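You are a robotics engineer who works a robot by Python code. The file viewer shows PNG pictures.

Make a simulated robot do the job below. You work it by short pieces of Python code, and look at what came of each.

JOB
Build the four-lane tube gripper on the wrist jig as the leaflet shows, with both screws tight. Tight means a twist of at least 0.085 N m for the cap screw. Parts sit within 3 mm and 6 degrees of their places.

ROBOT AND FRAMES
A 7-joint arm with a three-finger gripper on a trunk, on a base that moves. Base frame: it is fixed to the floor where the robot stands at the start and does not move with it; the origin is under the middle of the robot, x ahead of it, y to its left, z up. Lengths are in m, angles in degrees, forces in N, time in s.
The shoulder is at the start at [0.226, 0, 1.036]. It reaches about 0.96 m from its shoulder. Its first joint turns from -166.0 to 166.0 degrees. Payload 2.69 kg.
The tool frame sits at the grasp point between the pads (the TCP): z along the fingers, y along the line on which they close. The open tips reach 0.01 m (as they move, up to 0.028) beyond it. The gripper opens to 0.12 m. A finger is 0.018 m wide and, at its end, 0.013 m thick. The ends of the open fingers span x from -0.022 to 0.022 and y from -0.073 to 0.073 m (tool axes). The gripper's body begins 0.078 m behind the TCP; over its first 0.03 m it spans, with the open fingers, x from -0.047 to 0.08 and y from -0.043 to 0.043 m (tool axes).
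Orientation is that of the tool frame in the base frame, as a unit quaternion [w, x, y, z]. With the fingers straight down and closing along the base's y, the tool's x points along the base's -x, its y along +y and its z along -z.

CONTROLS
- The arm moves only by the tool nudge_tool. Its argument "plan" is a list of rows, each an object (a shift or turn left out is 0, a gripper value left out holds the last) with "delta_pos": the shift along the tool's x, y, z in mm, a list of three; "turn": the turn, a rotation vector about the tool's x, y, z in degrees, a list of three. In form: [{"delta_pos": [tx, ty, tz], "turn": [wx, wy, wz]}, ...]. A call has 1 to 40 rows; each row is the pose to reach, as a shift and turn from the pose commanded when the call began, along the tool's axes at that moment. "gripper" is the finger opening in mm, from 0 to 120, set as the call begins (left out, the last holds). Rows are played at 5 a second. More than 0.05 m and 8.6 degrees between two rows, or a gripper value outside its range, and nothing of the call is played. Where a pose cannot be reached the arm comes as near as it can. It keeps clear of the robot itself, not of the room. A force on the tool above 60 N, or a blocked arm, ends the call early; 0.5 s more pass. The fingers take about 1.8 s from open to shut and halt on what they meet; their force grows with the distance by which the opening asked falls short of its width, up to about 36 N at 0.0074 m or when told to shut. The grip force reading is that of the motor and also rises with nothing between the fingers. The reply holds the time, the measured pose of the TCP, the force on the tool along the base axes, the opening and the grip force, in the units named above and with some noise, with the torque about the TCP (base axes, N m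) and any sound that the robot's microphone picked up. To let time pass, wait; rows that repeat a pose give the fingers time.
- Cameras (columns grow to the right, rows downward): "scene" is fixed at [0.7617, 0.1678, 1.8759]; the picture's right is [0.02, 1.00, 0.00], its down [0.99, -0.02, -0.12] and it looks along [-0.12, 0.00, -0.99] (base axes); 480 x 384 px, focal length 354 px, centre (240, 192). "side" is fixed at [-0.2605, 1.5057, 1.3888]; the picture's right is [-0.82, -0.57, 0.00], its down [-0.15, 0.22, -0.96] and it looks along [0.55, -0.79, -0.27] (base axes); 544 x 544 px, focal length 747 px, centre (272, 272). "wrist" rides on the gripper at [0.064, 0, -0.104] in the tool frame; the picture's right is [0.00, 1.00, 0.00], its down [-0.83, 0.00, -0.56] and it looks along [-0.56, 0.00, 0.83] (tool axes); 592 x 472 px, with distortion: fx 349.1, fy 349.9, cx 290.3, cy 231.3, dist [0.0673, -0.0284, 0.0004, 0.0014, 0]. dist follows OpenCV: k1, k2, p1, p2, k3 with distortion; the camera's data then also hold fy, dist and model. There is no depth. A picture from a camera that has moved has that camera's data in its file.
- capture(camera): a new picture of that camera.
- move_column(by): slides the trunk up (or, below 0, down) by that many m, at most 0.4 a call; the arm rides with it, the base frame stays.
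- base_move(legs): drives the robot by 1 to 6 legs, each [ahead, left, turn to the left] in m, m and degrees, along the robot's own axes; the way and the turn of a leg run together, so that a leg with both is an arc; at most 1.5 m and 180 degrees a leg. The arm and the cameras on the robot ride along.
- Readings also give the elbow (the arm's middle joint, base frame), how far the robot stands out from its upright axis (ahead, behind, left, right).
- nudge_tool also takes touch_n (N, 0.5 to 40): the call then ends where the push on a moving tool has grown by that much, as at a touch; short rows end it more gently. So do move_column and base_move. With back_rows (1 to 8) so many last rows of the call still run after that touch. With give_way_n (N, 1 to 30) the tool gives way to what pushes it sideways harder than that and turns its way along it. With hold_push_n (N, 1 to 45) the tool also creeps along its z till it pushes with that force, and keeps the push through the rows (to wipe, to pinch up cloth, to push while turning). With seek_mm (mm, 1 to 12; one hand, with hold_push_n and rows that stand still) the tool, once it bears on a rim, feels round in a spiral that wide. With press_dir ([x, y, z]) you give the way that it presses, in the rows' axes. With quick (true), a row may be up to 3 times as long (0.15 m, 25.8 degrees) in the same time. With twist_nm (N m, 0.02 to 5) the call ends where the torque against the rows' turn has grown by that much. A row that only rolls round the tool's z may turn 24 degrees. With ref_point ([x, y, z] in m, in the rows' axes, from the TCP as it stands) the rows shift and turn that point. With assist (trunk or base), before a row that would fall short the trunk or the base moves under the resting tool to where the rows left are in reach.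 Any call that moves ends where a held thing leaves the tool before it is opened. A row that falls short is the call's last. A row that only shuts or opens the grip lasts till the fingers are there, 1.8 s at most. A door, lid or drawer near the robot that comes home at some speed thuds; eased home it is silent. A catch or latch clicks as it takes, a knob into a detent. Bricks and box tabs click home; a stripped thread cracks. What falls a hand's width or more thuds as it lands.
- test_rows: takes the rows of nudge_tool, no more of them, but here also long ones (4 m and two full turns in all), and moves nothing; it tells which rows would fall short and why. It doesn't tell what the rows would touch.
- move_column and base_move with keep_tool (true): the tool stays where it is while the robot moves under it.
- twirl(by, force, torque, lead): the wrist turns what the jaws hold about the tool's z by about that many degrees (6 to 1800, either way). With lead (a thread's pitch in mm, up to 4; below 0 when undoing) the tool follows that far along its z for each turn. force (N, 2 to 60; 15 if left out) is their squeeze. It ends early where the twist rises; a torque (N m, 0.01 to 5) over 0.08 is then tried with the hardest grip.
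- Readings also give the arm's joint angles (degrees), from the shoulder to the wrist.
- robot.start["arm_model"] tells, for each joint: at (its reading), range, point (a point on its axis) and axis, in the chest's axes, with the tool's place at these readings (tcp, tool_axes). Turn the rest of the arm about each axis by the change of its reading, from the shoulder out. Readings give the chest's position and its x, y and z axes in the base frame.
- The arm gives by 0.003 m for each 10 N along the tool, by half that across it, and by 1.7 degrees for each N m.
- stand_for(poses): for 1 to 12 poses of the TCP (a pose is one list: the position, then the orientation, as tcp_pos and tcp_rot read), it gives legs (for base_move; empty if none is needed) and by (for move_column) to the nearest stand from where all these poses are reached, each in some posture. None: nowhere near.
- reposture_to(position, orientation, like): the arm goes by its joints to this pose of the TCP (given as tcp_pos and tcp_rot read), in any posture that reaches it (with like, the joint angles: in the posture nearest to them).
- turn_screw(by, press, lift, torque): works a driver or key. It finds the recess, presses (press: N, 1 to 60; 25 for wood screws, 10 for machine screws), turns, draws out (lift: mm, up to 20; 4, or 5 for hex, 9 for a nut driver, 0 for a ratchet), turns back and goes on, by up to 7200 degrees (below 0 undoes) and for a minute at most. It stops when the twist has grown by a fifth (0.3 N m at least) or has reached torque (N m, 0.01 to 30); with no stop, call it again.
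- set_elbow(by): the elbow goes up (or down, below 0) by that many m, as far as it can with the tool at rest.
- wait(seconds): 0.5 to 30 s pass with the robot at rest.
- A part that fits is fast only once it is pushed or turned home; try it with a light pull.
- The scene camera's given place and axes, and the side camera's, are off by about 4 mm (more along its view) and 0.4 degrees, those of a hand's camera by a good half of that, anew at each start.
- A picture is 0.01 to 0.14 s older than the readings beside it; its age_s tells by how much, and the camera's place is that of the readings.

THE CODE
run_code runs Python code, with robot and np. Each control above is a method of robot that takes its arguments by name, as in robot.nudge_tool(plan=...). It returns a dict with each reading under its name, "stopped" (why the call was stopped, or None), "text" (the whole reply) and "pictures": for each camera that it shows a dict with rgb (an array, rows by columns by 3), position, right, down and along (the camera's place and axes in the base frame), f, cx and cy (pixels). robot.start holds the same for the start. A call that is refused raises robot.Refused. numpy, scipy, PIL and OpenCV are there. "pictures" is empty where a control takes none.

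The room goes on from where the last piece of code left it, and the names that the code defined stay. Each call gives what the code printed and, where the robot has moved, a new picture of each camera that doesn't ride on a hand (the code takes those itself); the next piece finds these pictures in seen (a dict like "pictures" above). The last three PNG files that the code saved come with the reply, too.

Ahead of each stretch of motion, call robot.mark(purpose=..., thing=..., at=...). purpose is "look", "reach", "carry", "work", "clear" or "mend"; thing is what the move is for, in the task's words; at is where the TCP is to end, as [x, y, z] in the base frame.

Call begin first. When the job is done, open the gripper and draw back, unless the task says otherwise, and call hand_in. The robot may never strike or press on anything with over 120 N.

Request:
begin()

```text
The code runs in /workdir/runs/start0.
t: 0.0
tcp_pos: [0.5143, -0.1317, 1.109]
tcp_rot: [0.0, 0.0, 1.0, 0.0]
wrist_force: [-0.5, -0.4, -0.5]
torque: [0.01, 0.01, 0.0]
opening: 0.1198
gripper_force: 0.1
joint angles: [88.8, 110.0, -49.6, 116.1, -51.2, 113.4, -137.0]
elbow: [0.2601, -0.3305, 1.1802]
trunk travel left (down, up): [-0.613, 0.0]
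robot x, y, heading: [-0.001, 0.0002, 0.1]
stands out: [0.565, 0.306, 0.306, 0.405]
chest position: [0.1256, -0.0001, 1.0373]
chest axes: [[1.0, 0.0, 0.0], [0.0, 1.0, 0.0], [0.0, 0.0, 1.0]]
at 0 s; pictures: scene, side
```

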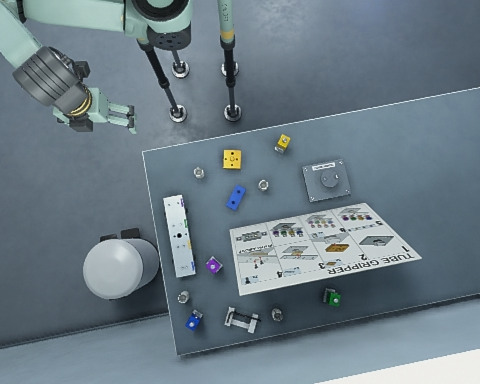

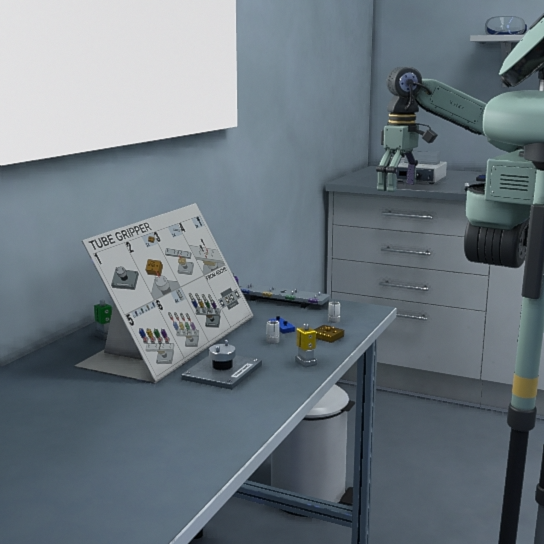

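```python
import numpy as np, cv2
from PIL import Image
s=robot.start
for k,v in s.items():
    if k!='pictures': print(k, v)
for k,p in s['pictures'].items():
    print(k,{a:b for a,b in p.items() if a!='rgb'})
def save(img,name,box=None,sc=1):
    if isinstance(img,dict): img=img['rgb']
    im=Image.fromarray(np.asarray(img).astype(np.uint8))
    if box: im=im.crop(box)
    if sc!=1: im=im.resize((int(im.width*sc),int(im.height*sc)),Image.LANCZOS)
    im.save(name)
save(s['pictures']['scene'],'a.png',(130,110,440,370),4)
save(s['pictures']['side'],'b.png',(60,190,400,410),4)
r=robot.capture(camera='wrist')
print(r['text'])
save(r['pictures']['wrist'],'c.png',None,2)
```

```text
stopped None
text t: 0.0
tcp_pos: [0.5143, -0.1317, 1.109]
tcp_rot: [0.0, 0.0, 1.0, 0.0]
wrist_force: [-0.5, -0.4, -0.5]
torque: [0.01, 0.01, 0.0]
opening: 0.1198
gripper_force: 0.1
joint angles: [88.8, 110.0, -49.6, 116.1, -51.2, 113.4, -137.0]
elbow: [0.2601, -0.3305, 1.1802]
trunk travel left (down, up): [-0.613, 0.0]
robot x, y, heading: [-0.001, 0.0002, 0.1]
stands out: [0.565, 0.306, 0.306, 0.405]
chest position: [0.1256, -0.0001, 1.0373]
chest axes: [[1.0, 0.0, 0.0], [0.0, 1.0, 0.0], [0.0, 0.0, 1.0]]
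t 0.0
tcp_pos [0.5143, -0.1317, 1.109]
tcp_rot [0.0, 0.0, 1.0, 0.0]
wrist_force [-0.5, -0.4, -0.5]
torque [0.01, 0.01, 0.0]
opening 0.1198
gripper_force 0.1
joint angles [88.8, 110.0, -49.6, 116.1, -51.2, 113.4, -137.0]
elbow [0.2601, -0.3305, 1.1802]
trunk travel left (down, up) [-0.613, 0.0]
robot x, y, heading [-0.001, 0.0002, 0.1]
stands out [0.565, 0.306, 0.306, 0.405]
chest position [0.1256, -0.0001, 1.0373]
chest axes [[1.0, 0.0, 0.0], [0.0, 1.0, 0.0], [0.0, 0.0, 1.0]]
arm_model {'at': [88.83, 109.96, -49.58, 116.07, -51.23, 113.41, -136.97], 'range': [[-164.0, 164.0], [-66.0, 124.0], [-147.0, 147.0], [2.0, 147.0], [-164.0, 164.0], [-115.0, 115.0], [-172.0, 172.0]], 'point': [[0.1, 0.0, 0.1], [0.1, 0.0, 0.0], [0.1021, -0.1015, 0.0369], [0.1336, -0.33, 0.1444], [0.2233, -0.284, 0.2104], [0.3876, -0.1308, 0.3077], [0.3876, -0.1308, 0.2377]], 'axis': [[0.0, 0.0, -1.0], [-0.9998, -0.0205, 0.0], [0.0193, -0.9398, 0.3413], [-0.6536, 0.2465, 0.7156], [0.6712, 0.6257, 0.3975], [-0.682, 0.7314, 0.0003], [0.0, 0.0003, -1.0]], 'slides': [False, False, False, False, False, False, False], 'tcp': [0.3876, -0.1307, 0.0723], 'tool_axes': [[-1.0, 0.0006, 0.0], [0.0006, 1.0, 0.0003], [0.0, 0.0003, -1.0]]}
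scene {'position': array([0.7617, 0.1678, 1.8759]), 'right': array([0.0216, 0.9998, 0.    ]), 'down': array([ 0.993 , -0.0214, -0.1162]), 'along': array([-0.1162,  0.0025, -0.9932]), 'f': 353.6, 'cx': 240.0, 'cy': 192.0, 'age_s': 0.042}
wrist {'position': array([ 0.4499, -0.1309,  1.2129]), 'right': array([-4.4e-03,  1.0e+00,  7.0e-04]), 'down': array([0.8306, 0.0032, 0.557 ]), 'along': array([ 0.557 ,  0.0031, -0.8306]), 'f': 349.1, 'cx': 290.3, 'cy': 231.3, 'fy': 349.9, 'dist': array([ 0.0673, -0.0284,  0.0004,  0.0014,  0.    ]), 'model': 'radial', 'age_s': 0.035}
side {'position': array([-0.2605,  1.5057,  1.3888]), 'right': array([-0.819 , -0.5739,  0.    ]), 'down': array([-0.1541,  0.2199, -0.9633]), 'along': array([ 0.5528, -0.7889, -0.2685]), 'f': 747.3, 'cx': 272.0, 'cy': 272.0, 'age_s': 0.081}
taken
at 0 s; pictures: a.png, b.png, c.png
```

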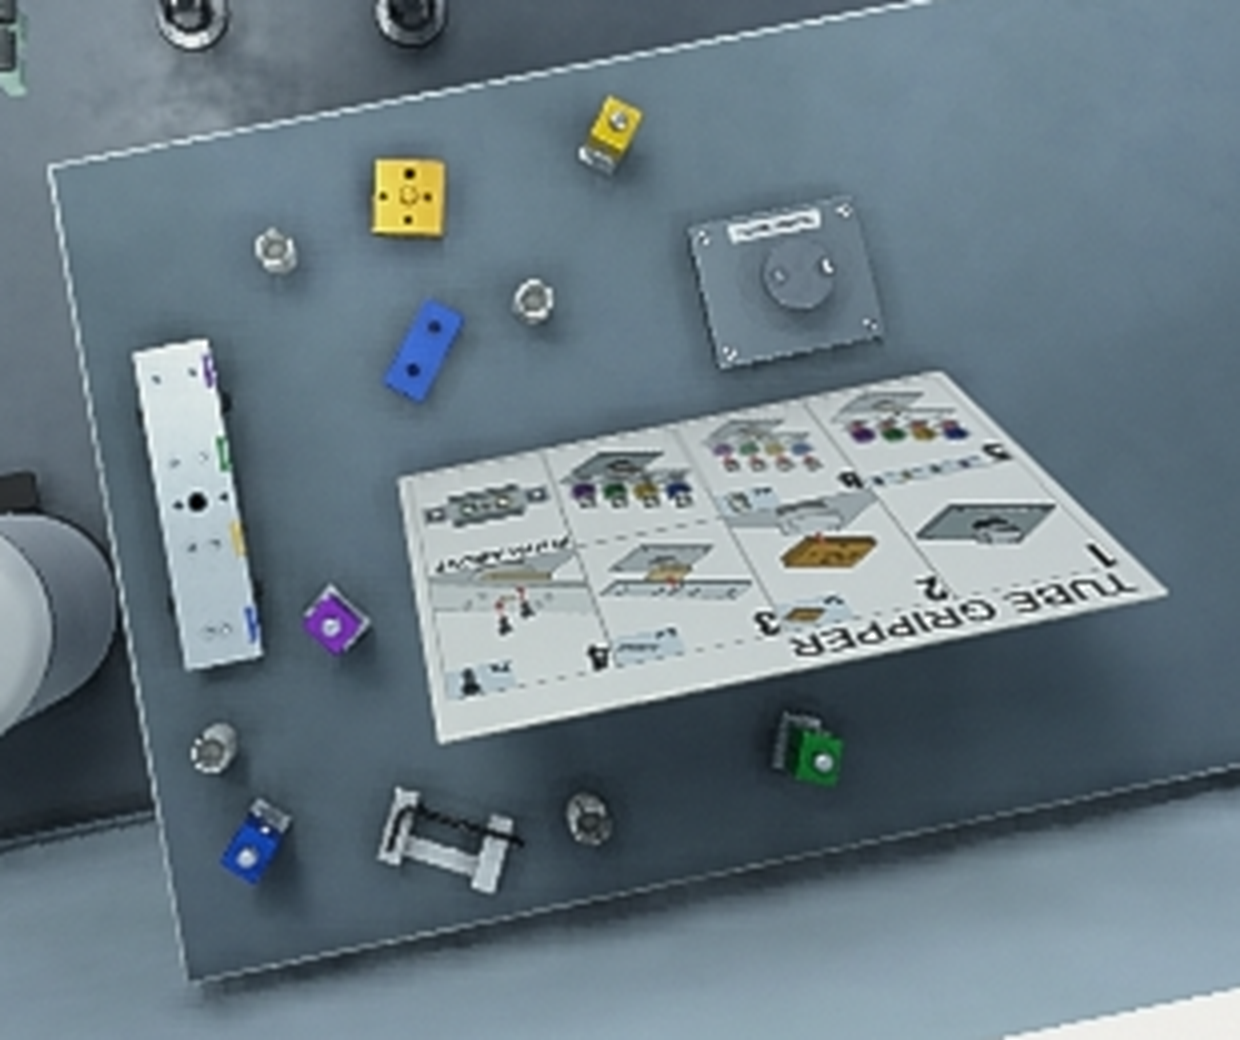

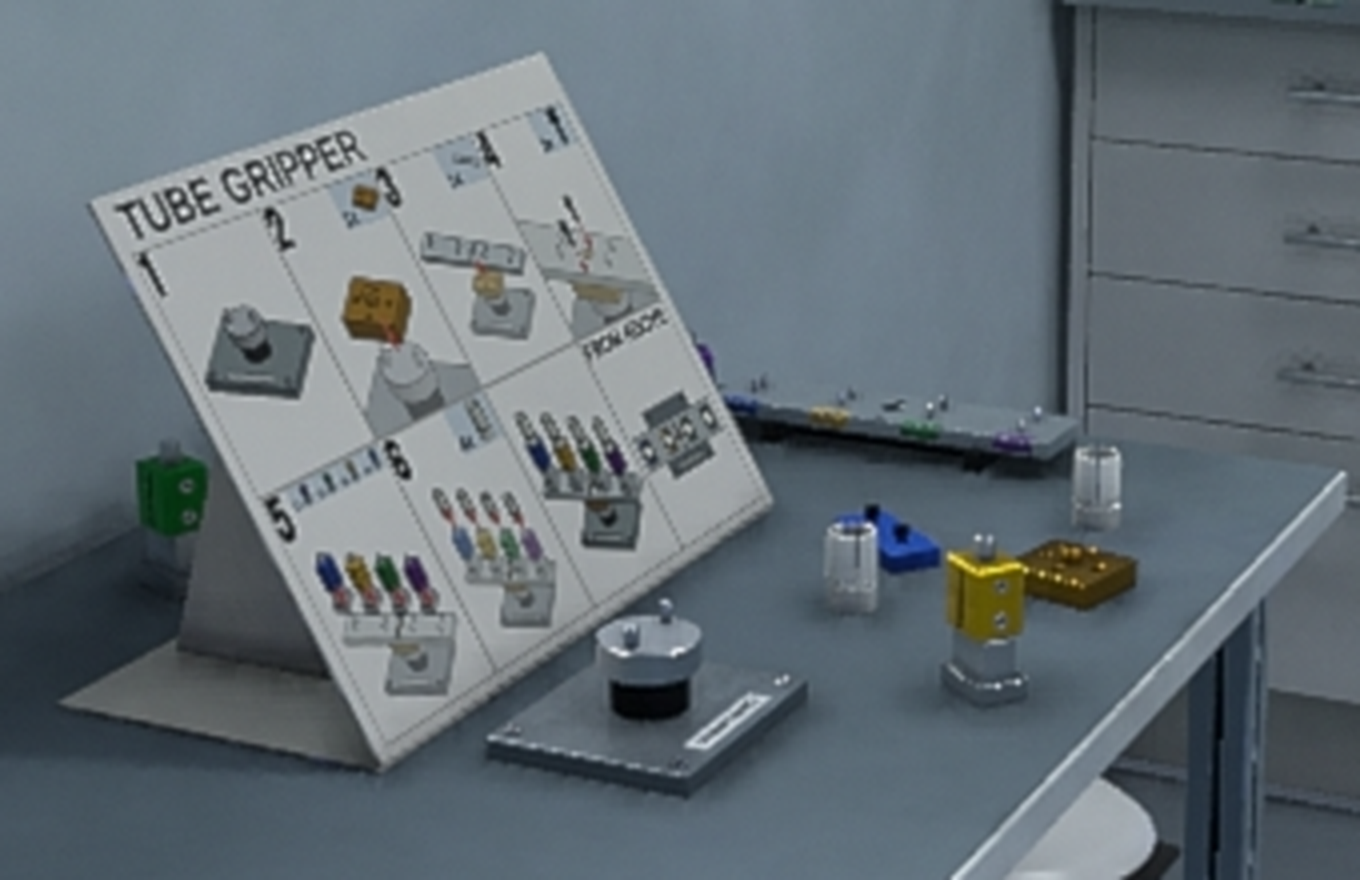

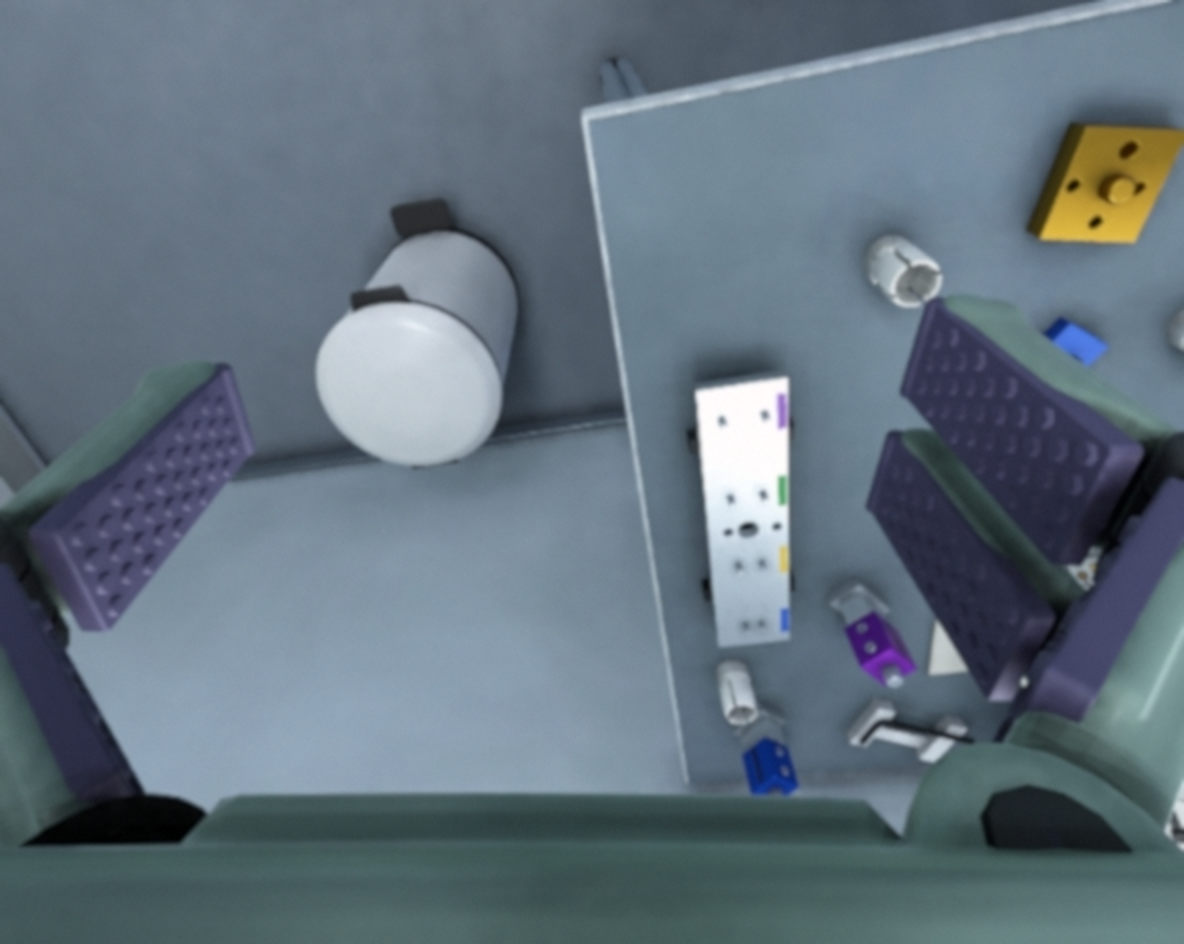

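```python
from scipy.spatial.transform import Rotation as Rot
import time
def avg(cam,n=8):
    acc=None
    for i in range(n):
        p=robot.capture(camera=cam)['pictures'][cam]
        acc=p['rgb'].astype(float) if acc is None else acc+p['rgb']
    q=dict(p); q['rgb']=(acc/n)
    return q
def ray(p,u,v):
    if 'dist' in p:
        K=np.array([[p['f'],0,p['cx']],[0,p['fy'],p['cy']],[0,0,1]])
        x,y=cv2.undistortPoints(np.array([[[u,v]]],float),K,np.array(p['dist'],float))[0,0]
    else:
        x=(u-p['cx'])/p['f']; y=(v-p['cy'])/p['f']
    d=np.array(p['along'])+x*np.array(p['right'])+y*np.array(p['down'])
    return np.array(p['position'],float), d/np.linalg.norm(d)
def onz(p,u,v,z):
    o,d=ray(p,u,v); return o+d*(z-o[2])/d[2]
def proj(p,X):
    X=np.atleast_2d(X)-np.array(p['position'])
    x=X@np.array(p['right']);y=X@np.array(p['down']);z=X@np.array(p['along'])
    x=x/z;y=y/z
    if 'dist' in p:
        k1,k2,p1,p2,k3=p['dist']; r2=x*x+y*y; s=1+k1*r2+k2*r2**2+k3*r2**3
        xd=x*s+2*p1*x*y+p2*(r2+2*x*x); yd=y*s+p1*(r2+2*y*y)+2*p2*x*y
        return np.stack([p['cx']+p['f']*xd,p['cy']+p['fy']*yd],-1)
    return np.stack([p['cx']+p['f']*x,p['cy']+p['f']*y],-1)
def tri(*obs):
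    A=np.zeros((3,3));b=np.zeros(3);rs=[]
    for p,u,v in obs:
        o,d=ray(p,u,v);M=np.eye(3)-np.outer(d,d);A+=M;b+=M@o;rs.append((o,M))
    X=np.linalg.solve(A,b)
    return X,[round(float(np.linalg.norm(M@(X-o)))*1000,1) for o,M in rs]
np.set_printoptions(precision=4,suppress=True,linewidth=150)
SC=avg('scene',12);SD=avg('side',12);W0=avg('wrist',6)
def zoom(p,name,box,sc,gamma=1.0,grid=True):
    img=p['rgb'] if isinstance(p,dict) else p
    a=np.clip(255*(np.asarray(img,float)/255)**gamma,0,255).astype(np.uint8)
    x0,y0,x1,y1=box
    a=cv2.resize(a[y0:y1,x0:x1],None,fx=sc,fy=sc,interpolation=cv2.INTER_CUBIC)
    if grid:
        st=10 if (x1-x0)<=200 else (20 if (x1-x0)<400 else 50)
        for u in range((x0//st+1)*st,x1,st):
            U=int((u-x0+.5)*sc); cv2.line(a,(U,0),(U,8),(255,0,0),1); cv2.putText(a,str(u),(U-12,20),0,0.38,(255,0,0),1)
        for v in range((y0//st+1)*st,y1,st):
            V=int((v-y0+.5)*sc); cv2.line(a,(0,V),(8,V),(255,0,0),1); cv2.putText(a,str(v),(10,V+4),0,0.38,(255,0,0),1)
    Image.fromarray(a).save(name); return a
zoom(SC,'a.png',(130,120,370,370),5);zoom(SD,'b.png',(170,270,410,400),6,0.7);zoom(SD,'c.png',(70,195,270,395),6,0.8)
def zp(box,sc,U,V): return (box[0]+U/sc-0.5, box[1]+V/sc-0.5)
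sc_=lambda U,V:(SC,)+zp((130,110),4,U,V)
sd_=lambda U,V:(SD,)+zp((60,190),4,U,V)
w0_=lambda U,V:(W0,)+zp((0,0),2,U,V)
print('table corner',tri(sc_(50,167),sd_(1343,474),w0_(585,113)))
print('leaf TL',tri(sc_(1166,592),sd_(90,203)))
print('leaf TR',tri(sc_(442,742),sd_(543,53)))
print('leaf BL',tri(sc_(943,372),sd_(380,768)))
print('leaf BR',tri(sc_(400,478),sd_(772,505)))
print('yellow top',tri(sc_(618,120),sd_(986,538)))
print('green top',tri(sc_(823,762),sd_(170,443)))
print('pinA',tri(sc_(826,266),sd_(631,627)))
print('pinB',tri(sc_(779,275),sd_(666,603)))
print('adapter boss',tri(sc_(408,194),sd_(1075,550),w0_(1120,190)))
print('collet1',tri(sc_(274,250),sd_(1097,450),w0_(918,284)))
print('collet2',tri(sc_(534,300),sd_(851,527)))
print('bar hole',tri(sc_(198,501),sd_(893,405),w0_(748,529)))
print('purple',tri(sc_(331,627),w0_(893,679)))
```

```text
table corner (array([ 0.5046, -0.1288,  0.8007]), [3.1, 3.0, 0.2])
leaf TL (array([0.8267, 0.5782, 1.0648]), [2.9, 2.9])
leaf TR (array([0.8993, 0.1662, 1.0689]), [2.1, 2.1])
leaf BL (array([0.6785, 0.5526, 0.8035]), [2.5, 2.5])
leaf BR (array([0.7506, 0.1385, 0.8061]), [3.3, 3.3])
yellow top (array([0.498, 0.301, 0.884]), [1.7, 1.7])
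green top (array([0.9509, 0.4268, 0.8827]), [4.0, 4.0])
pinA (array([0.6042, 0.4522, 0.8603]), [2.7, 2.7])
pinB (array([0.6101, 0.4175, 0.8607]), [2.7, 2.7])
adapter boss (array([0.5373, 0.1474, 0.8249]), [2.7, 1.2, 2.0])
collet1 (array([0.5806, 0.0484, 0.848 ]), [1.2, 2.0, 1.0])
collet2 (array([0.6227, 0.2399, 0.8471]), [2.6, 2.6])
bar hole (array([ 0.7642, -0.0108,  0.8281]), [2.5, 3.6, 1.5])
purple (array([0.8503, 0.089 , 0.8838]), [0.4, 0.4])
at 0 s; pictures: a.png, b.png, c.png
```

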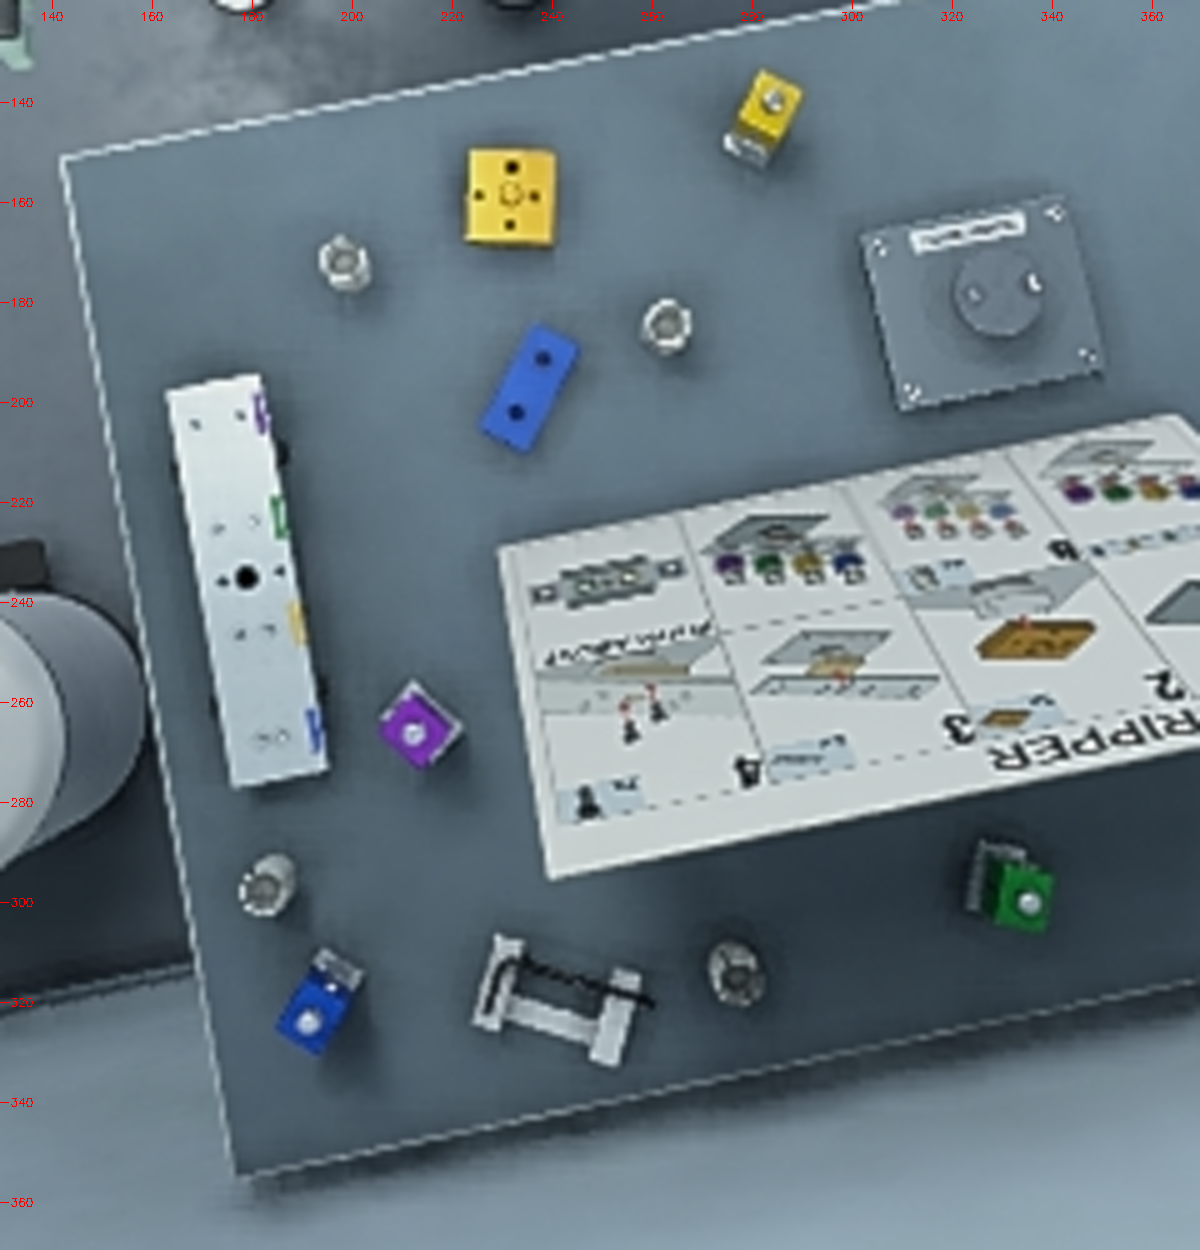

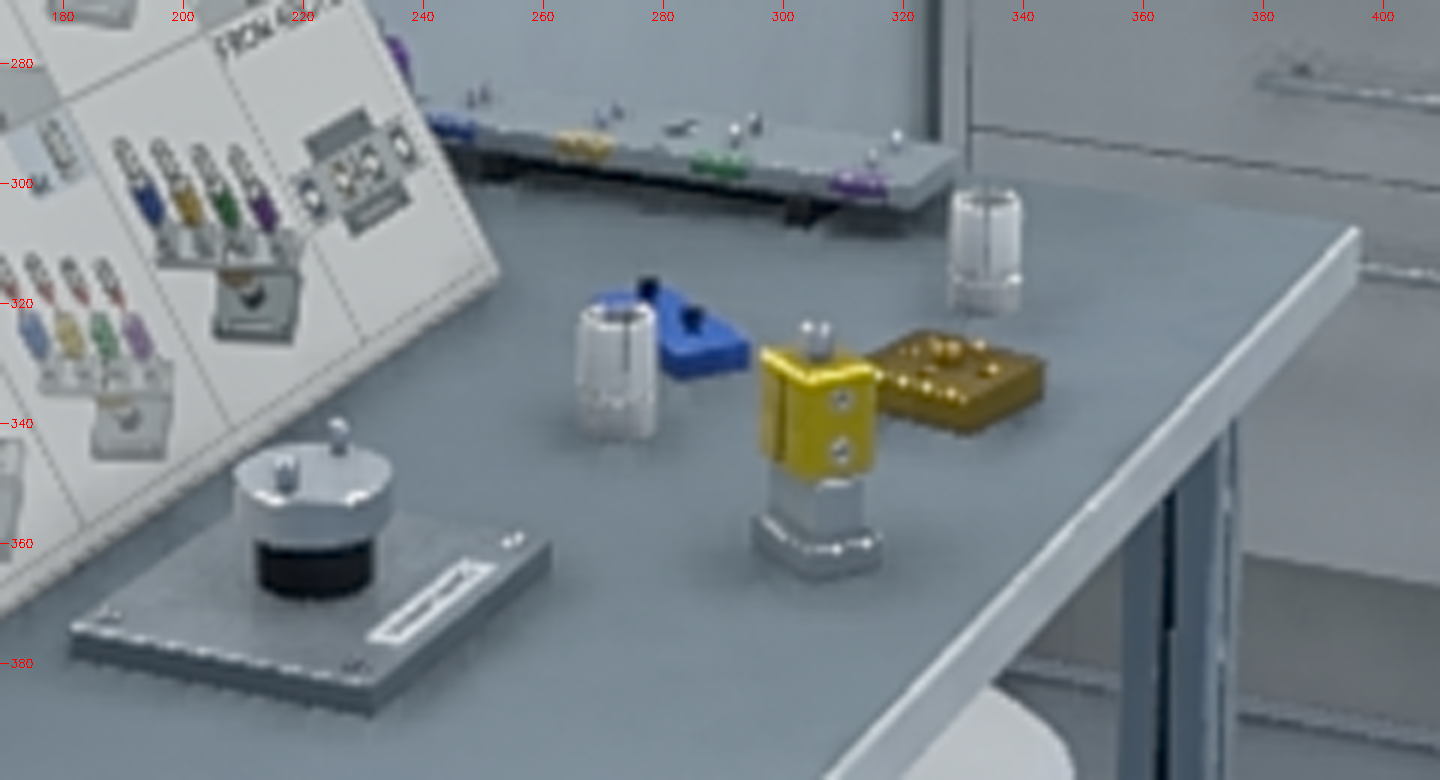

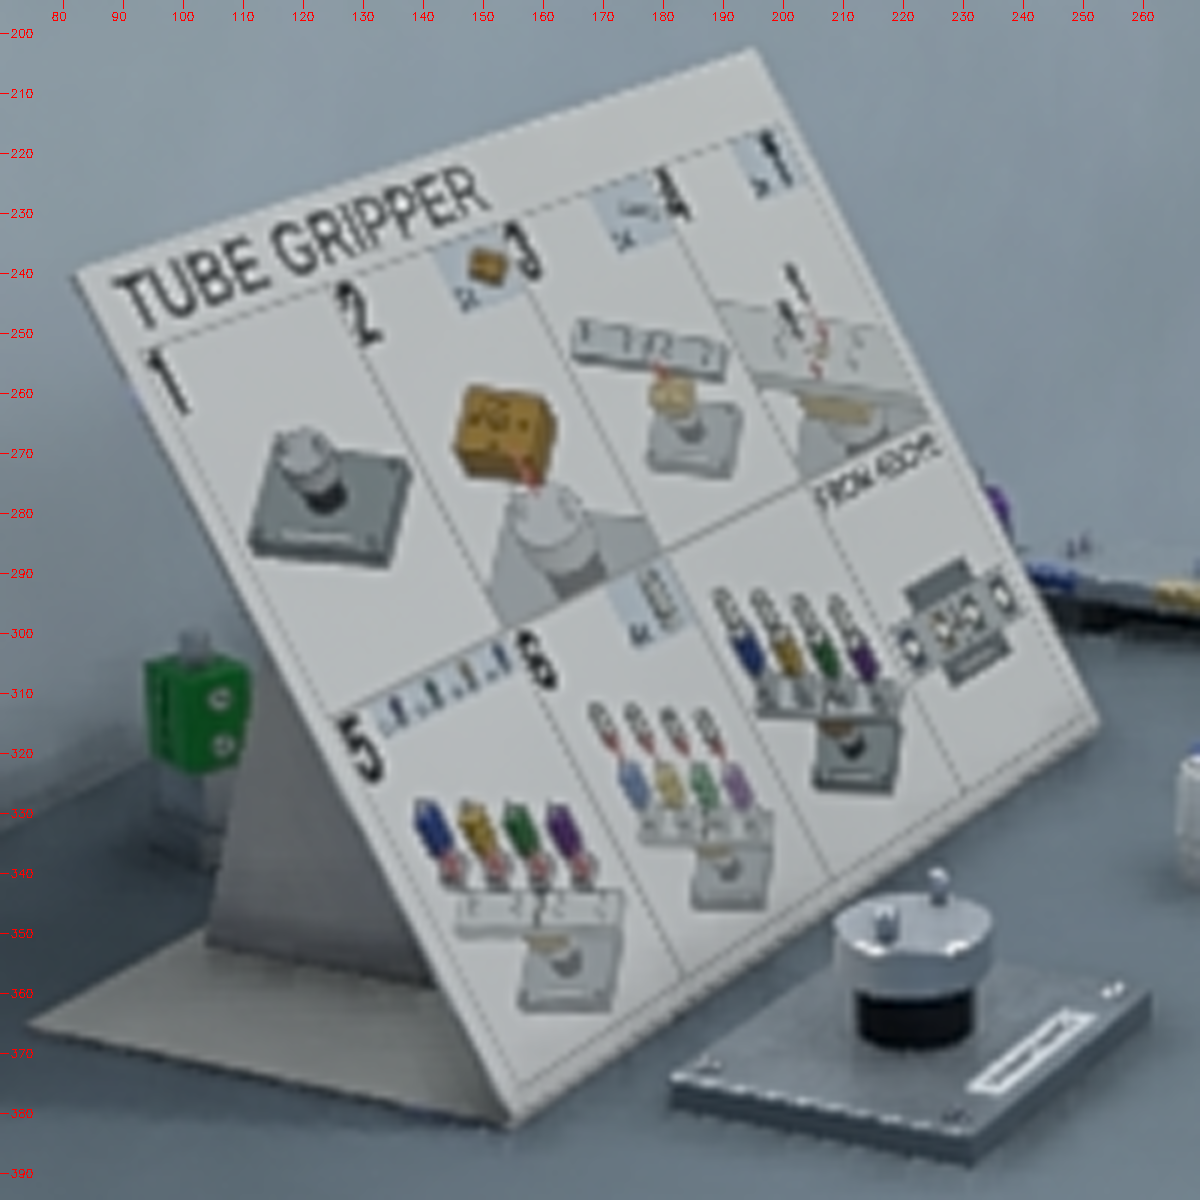

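```python
zoom(SD,'a.png',(280,0,544,544),2.2,0.8);zoom(SC,'b.png',(0,0,300,170),4,0.8)
def Rdown(yaw):
    # yaw=0: default (tool x=-X, y=+Y); camera looks along heading yaw
    return Rot.from_euler('z',yaw,degrees=True).as_matrix()@np.diag([-1.,1,-1])
def q_of(R):
    x,y,z,w=Rot.from_matrix(R).as_quat(); return [float(w),float(x),float(y),float(z)]
def R_of(q): return Rot.from_quat([q[1],q[2],q[3],q[0]]).as_matrix()
def P(p,yaw): return [float(a) for a in p]+q_of(Rdown(yaw))
for nm,uv,z in [('blue',(191.3,324),0.883),('collet3',(182,297.5),0.847),('collet4',(277.5,315),0.847),('screw1',(238.2,191.2),0.822),('screw2',(232.8,202),0.822),('keycorner',(232,312),0.83),('keyend',(260,320),0.83),('far corner',(177,355),0.80)]:
    print(nm,onz(SC,*uv,z))
near=[P((0.537,0.147,0.81),0),P((0.607,0.435,0.86),10),P((0.764,-0.011,0.82),10),P((0.498,0.301,0.86),0),P((0.58,0.048,0.83),0)]
far=[P((1.01,0.03,0.86),0),P((0.951,0.427,0.86),0),P((0.985,0.29,0.83),0),P((0.85,0.089,0.86),0),P((0.607,0.435,0.95),10)]
print(robot.stand_for(poses=near)['text'])
print(robot.stand_for(poses=far)['text'])
print(robot.stand_for(poses=near+far)['text'])
```

```text
blue [1.0026 0.0306 0.883 ]
collet3 [ 0.9384 -0.0002  0.847 ]
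collet4 [0.9921 0.2684 0.847 ]
screw1 [0.6359 0.1651 0.822 ]
screw2 [0.668  0.1483 0.822 ]
keycorner [0.9848 0.1401 0.83  ]
keyend [1.0087 0.2196 0.83  ]
far corner [ 1.1088 -0.0229  0.8   ]
legs: []
by: 0.0
legs: [[0.225, 0.15, 0.0]]
by: 0.0
legs: None
by: None
at 0 s; pictures: scene, side, a.png, b.png
```

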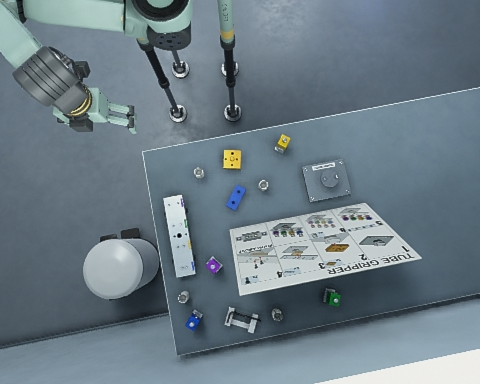

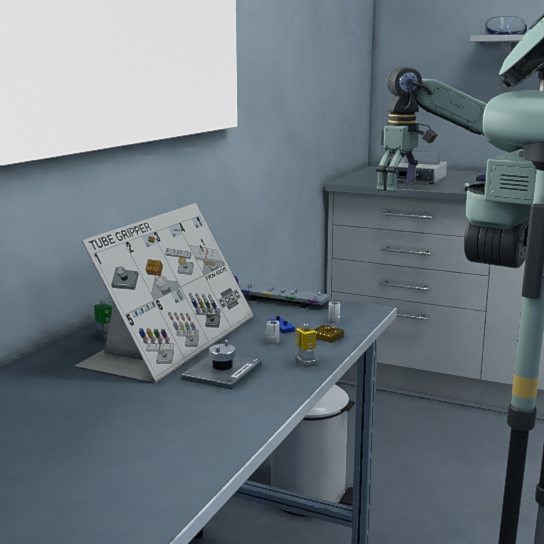

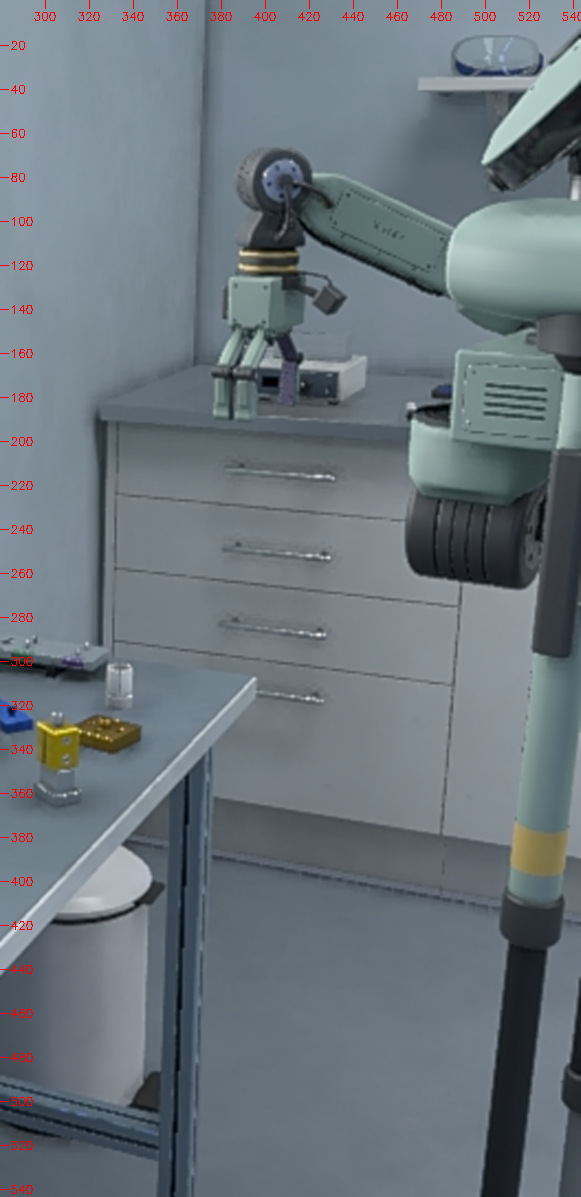

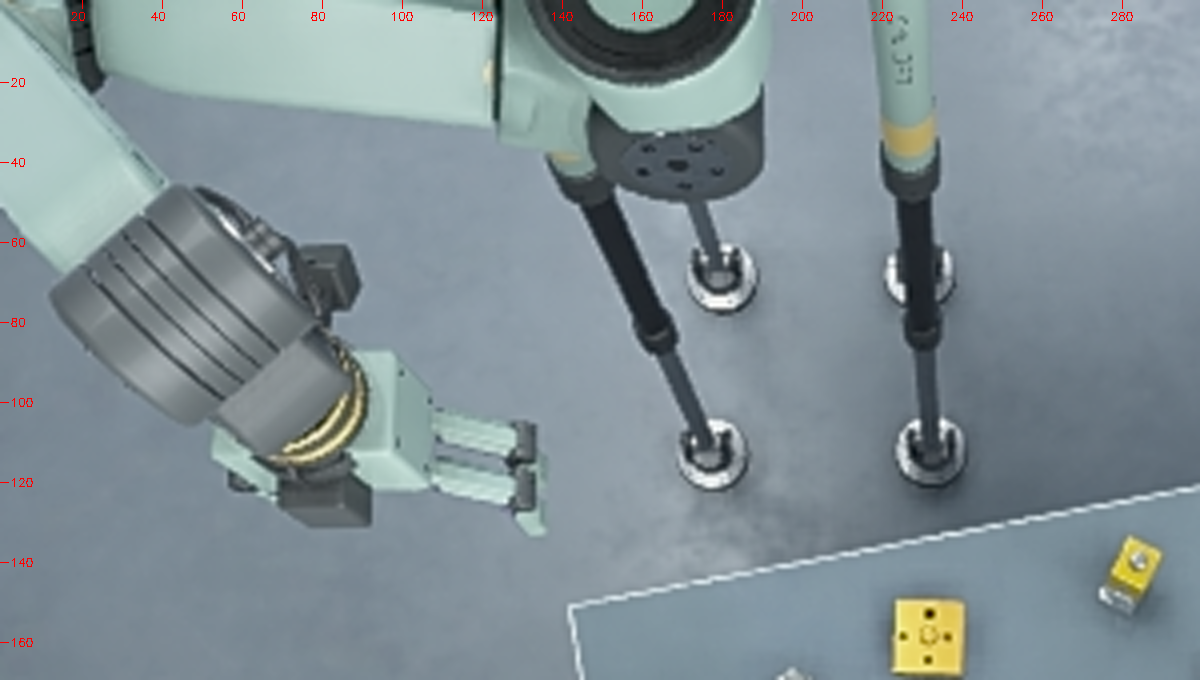

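```python
from scipy.interpolate import CubicSpline, PchipInterpolator
from scipy.spatial.transform import Slerp
LAST={'r':robot.start}
def cur():
    r=LAST['r']; return np.array(r['tcp_pos'],float),R_of(r['tcp_rot'])
def Rt(yaw,pitch=0,roll=0):
    # pitch>0: fingers lean forward (away from camera side)
    return Rot.from_euler('z',yaw,degrees=True).as_matrix()@Rot.from_euler('y',-pitch,degrees=True).as_matrix()@Rot.from_euler('x',roll,degrees=True).as_matrix()@np.diag([-1.,1,-1])
def ypr(R):
    a=Rot.from_matrix(R@np.diag([-1.,1,-1])).as_euler('ZYX',degrees=True); return np.array([a[0],-a[1],a[2]])
def path(wps,vmax=0.04,wmax=7.5,start=None,minrows=2,ease=True):
    # wps: list of (pos, (yaw,pitch,roll)); smooth curve through them
    p0,R0=start if start else cur()
    a0=ypr(R0)
    A=[np.array(list(np.atleast_1d(w[1]))+[0,0],float)[:3] for w in wps]
    ref=LAST.get('yaw',a0[0]); a0[0]+=360*round((ref-a0[0])/360)
    Q=np.array([np.r_[p0,a0]]+[np.r_[w[0],a] for w,a in zip(wps,A)])
    seg=np.maximum(np.maximum(np.linalg.norm(np.diff(Q[:,:3],axis=0),axis=1)/vmax,np.linalg.norm(np.diff(Q[:,3:],axis=0),axis=1)/wmax),1e-3)
    t=np.r_[0,np.cumsum(seg)]
    f=PchipInterpolator(t,Q) if len(Q)>2 else (lambda x:Q[0]+np.outer(np.atleast_1d(x)/t[-1],Q[1]-Q[0]))
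    tt=np.linspace(0,t[-1],600);D=f(tt)
    ds=np.maximum(np.linalg.norm(np.diff(D[:,:3],axis=0),axis=1)/vmax,np.linalg.norm(np.diff(D[:,3:],axis=0),axis=1)/wmax)+1e-9
    S=np.r_[0,np.cumsum(ds)]
    n=max(minrows,int(np.ceil(S[-1]))+(2 if ease else 0))
    w=np.ones(n)
    if ease and n>=4: w[0]=.4;w[1]=.8;w[-1]=.3;w[-2]=.65
    s=np.cumsum(w)/w.sum()*S[-1]
    D=f(np.interp(s,S,tt))
    return [(d[:3],Rt(*d[3:])) for d in D],A[-1][0]
def rows_of(poses,start=None):
    p0,R0=start if start else cur()
    return [{'delta_pos':[float(a) for a in 1000*R0.T@(p-p0)],'turn':[float(a) for a in Rot.from_matrix(R0.T@R).as_rotvec(degrees=True)]} for p,R in poses]
def show(r):
    p,R=np.array(r['tcp_pos']),R_of(r['tcp_rot'])
    print('t',r['t'],'p',p,'ypr',ypr(R).round(2),'F',r['wrist_force'],'T',r['torque'],'open',r['opening'],'gf',r['gripper_force'],'\n   J',r['joint angles'],'elb',r['elbow'],'chest',r['chest position'],'stopped:',r['stopped'])
    known=('t:','tcp_','wrist_force','torque:','opening','gripper_force','joint angles','elbow','trunk travel','robot x','stands out','chest')
    ex=[l for l in r['text'].split('\n') if not l.startswith(known)]
    if ex: print('   ',ex)
def did(r):
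    LAST['r']=r; show(r); return r
def go(wps,vmax=0.04,wmax=7.5,hold=0,ease=True,minrows=2,**kw):
    poses,y=path(wps,vmax,wmax,ease=ease,minrows=minrows)
    poses+= [poses[-1]]*hold
    r=robot.nudge_tool(plan=rows_of(poses),**kw); LAST['yaw']=y
    return did(r)
def test(wps,vmax=0.04,wmax=7.5):
    poses,y=path(wps,vmax,wmax); r=robot.test_rows(plan=rows_of(poses)); print(len(poses),'rows:',r['text'])
wl=[((0.57,0.12,1.08),(5,12)),((0.681,0.3405,1.004),(10,26))]
test(wl)
```

```text
15 rows: every row is in reach
at 0 s; pictures: scene, side
```

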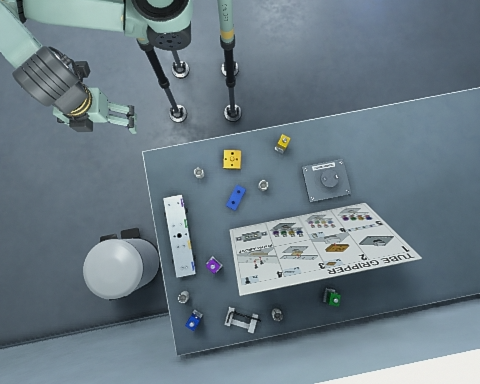

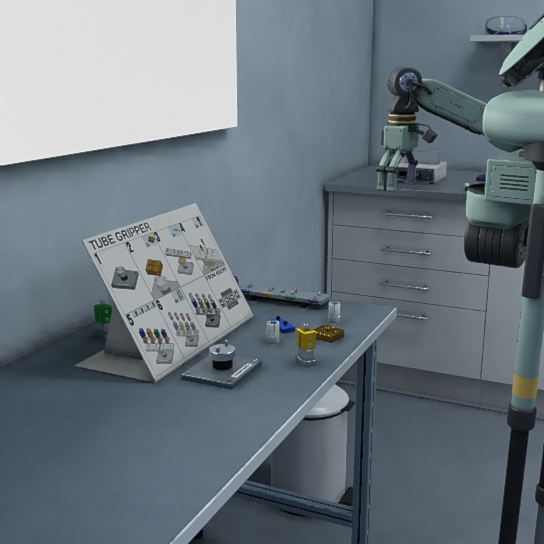

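```python
robot.mark(purpose='look',thing='leaflet',at=[0.681,0.3405,1.004])
r=go(wl)
WL=avg('wrist',16)
def rectify(p,O,ex,ey,w,h,res):
    U,V=np.meshgrid(np.arange(0,w,res),np.arange(0,h,res))
    X=np.array(O)+U[...,None]*np.array(ex)+V[...,None]*np.array(ey)
    uv=proj(p,X.reshape(-1,3)).reshape(U.shape+(2,)).astype(np.float32)
    return cv2.remap(np.asarray(p['rgb'],np.float32),uv[...,0],uv[...,1],cv2.INTER_CUBIC)
from scipy.ndimage import gaussian_filter
def sharp(p,sig=1.2,it=15):
    q=dict(p); im=np.asarray(p['rgb'],float)+5; e=im.copy()
    g=lambda a:gaussian_filter(a,(sig,sig,0))
    for i in range(it): e*=g(im/g(e))
    q['rgb']=np.clip(e-5,0,255); return q
WLs=sharp(WL,1.2,25)
save(np.clip(WLs['rgb'][::-1,::-1],0,255),'a.png',None,2.6)
```

```text
t 3.5 p [0.6815 0.3403 1.0032] ypr [10.04 25.63 -0.17] F [-0.3, -0.2, 0.6] T [-0.01, 0.0, -0.03] open 0.1198 gf 0.0 
   J [11.5, 109.5, -79.2, 100.8, -94.1, 92.6, -99.5] elb [0.561, -0.0317, 1.1599] chest [0.1255, -0.0002, 1.0374] stopped: None
    ["joints allow a turn about the tool's z of: [270.0, -70.0]"]
at 4 s; pictures: scene, side, a.png
```

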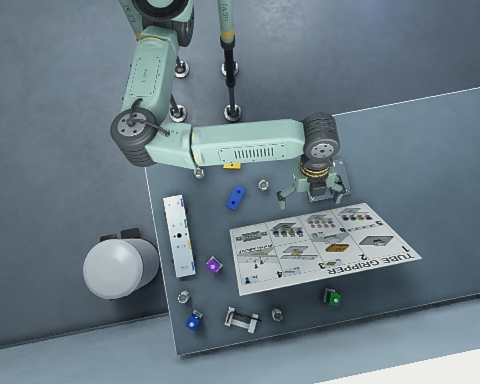

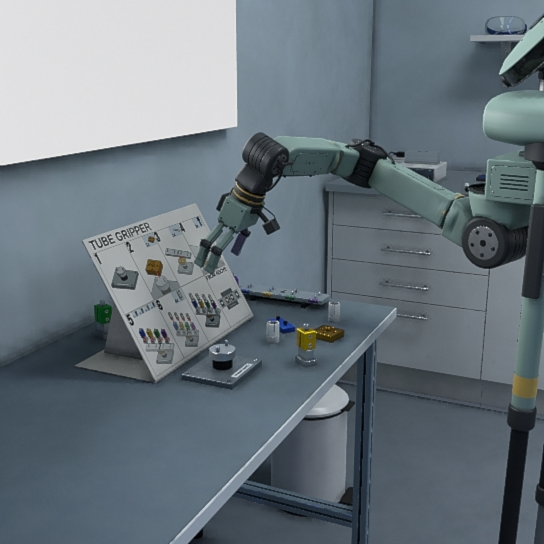

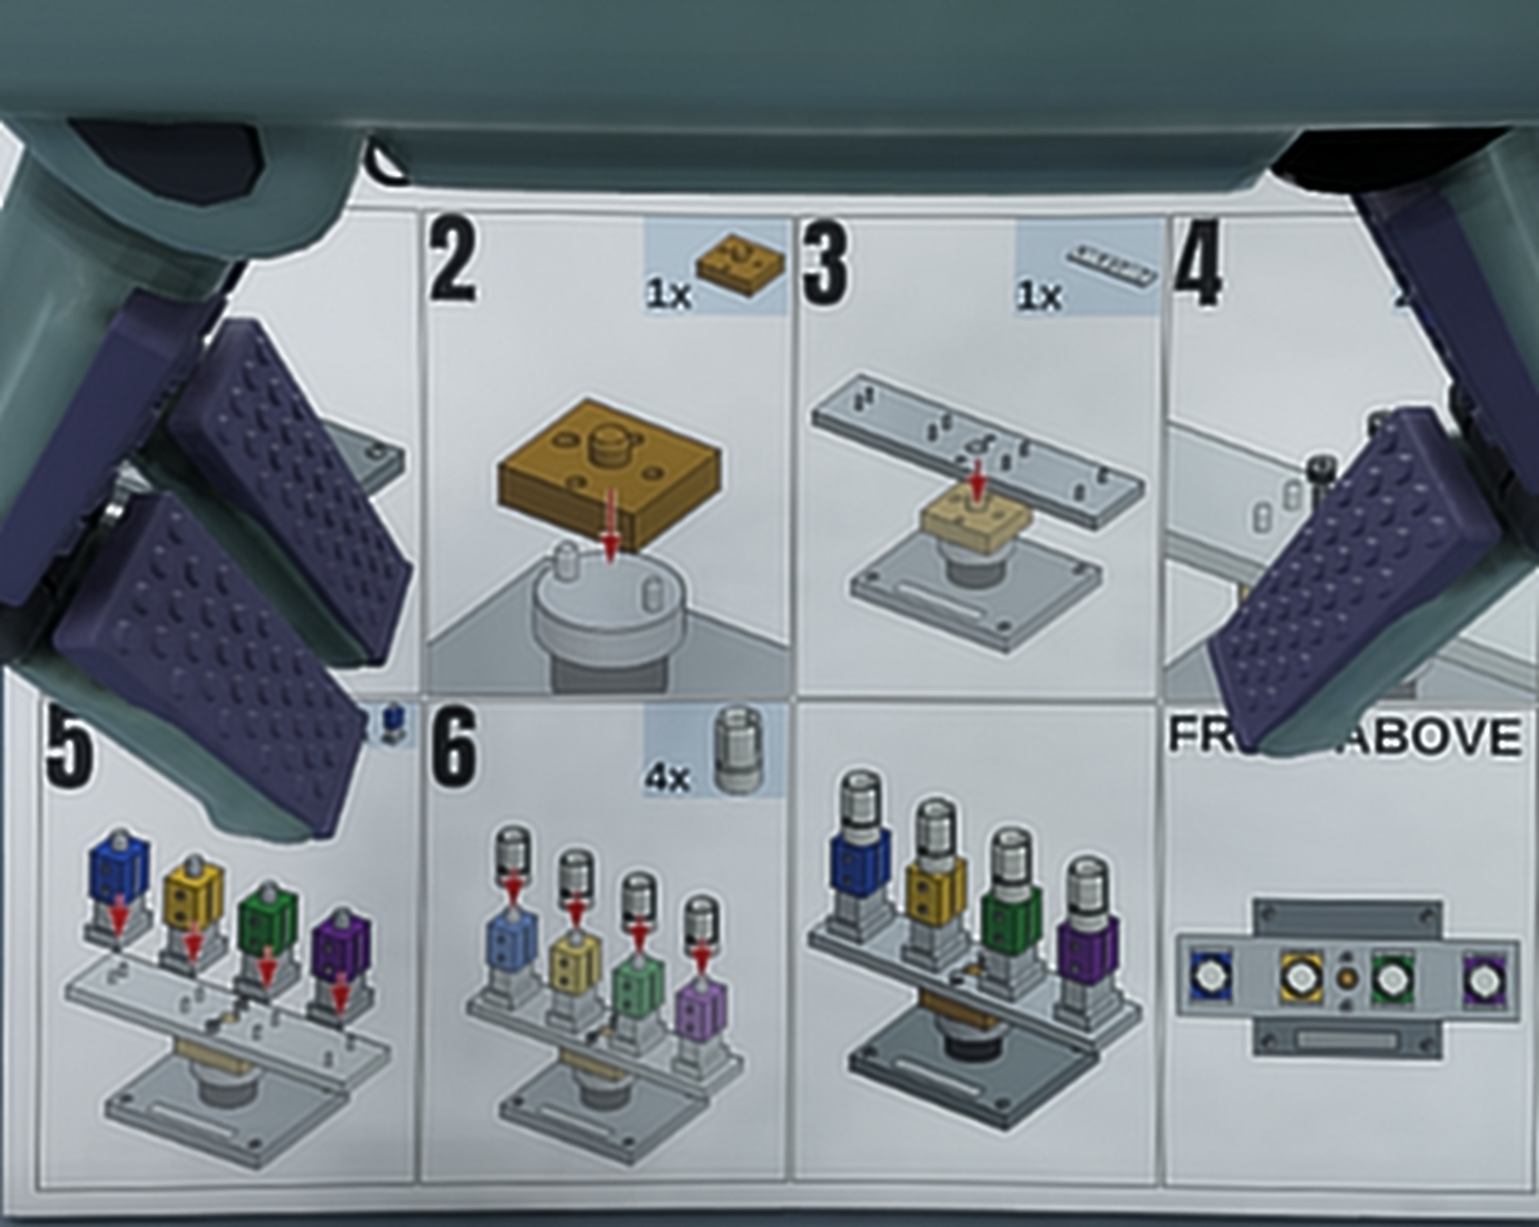

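```python
F=np.clip(WLs['rgb'][::-1,::-1],0,255)
zoom(F,'a.png',(160,130,450,275),5.2,0.9,False)
zoom(F,'b.png',(10,285,305,460),5.2,0.9,False)
zoom(F,'c.png',(300,285,592,450),5.2,0.9,False)
```

```text
at 4 s; pictures: a.png, b.png, c.png
```

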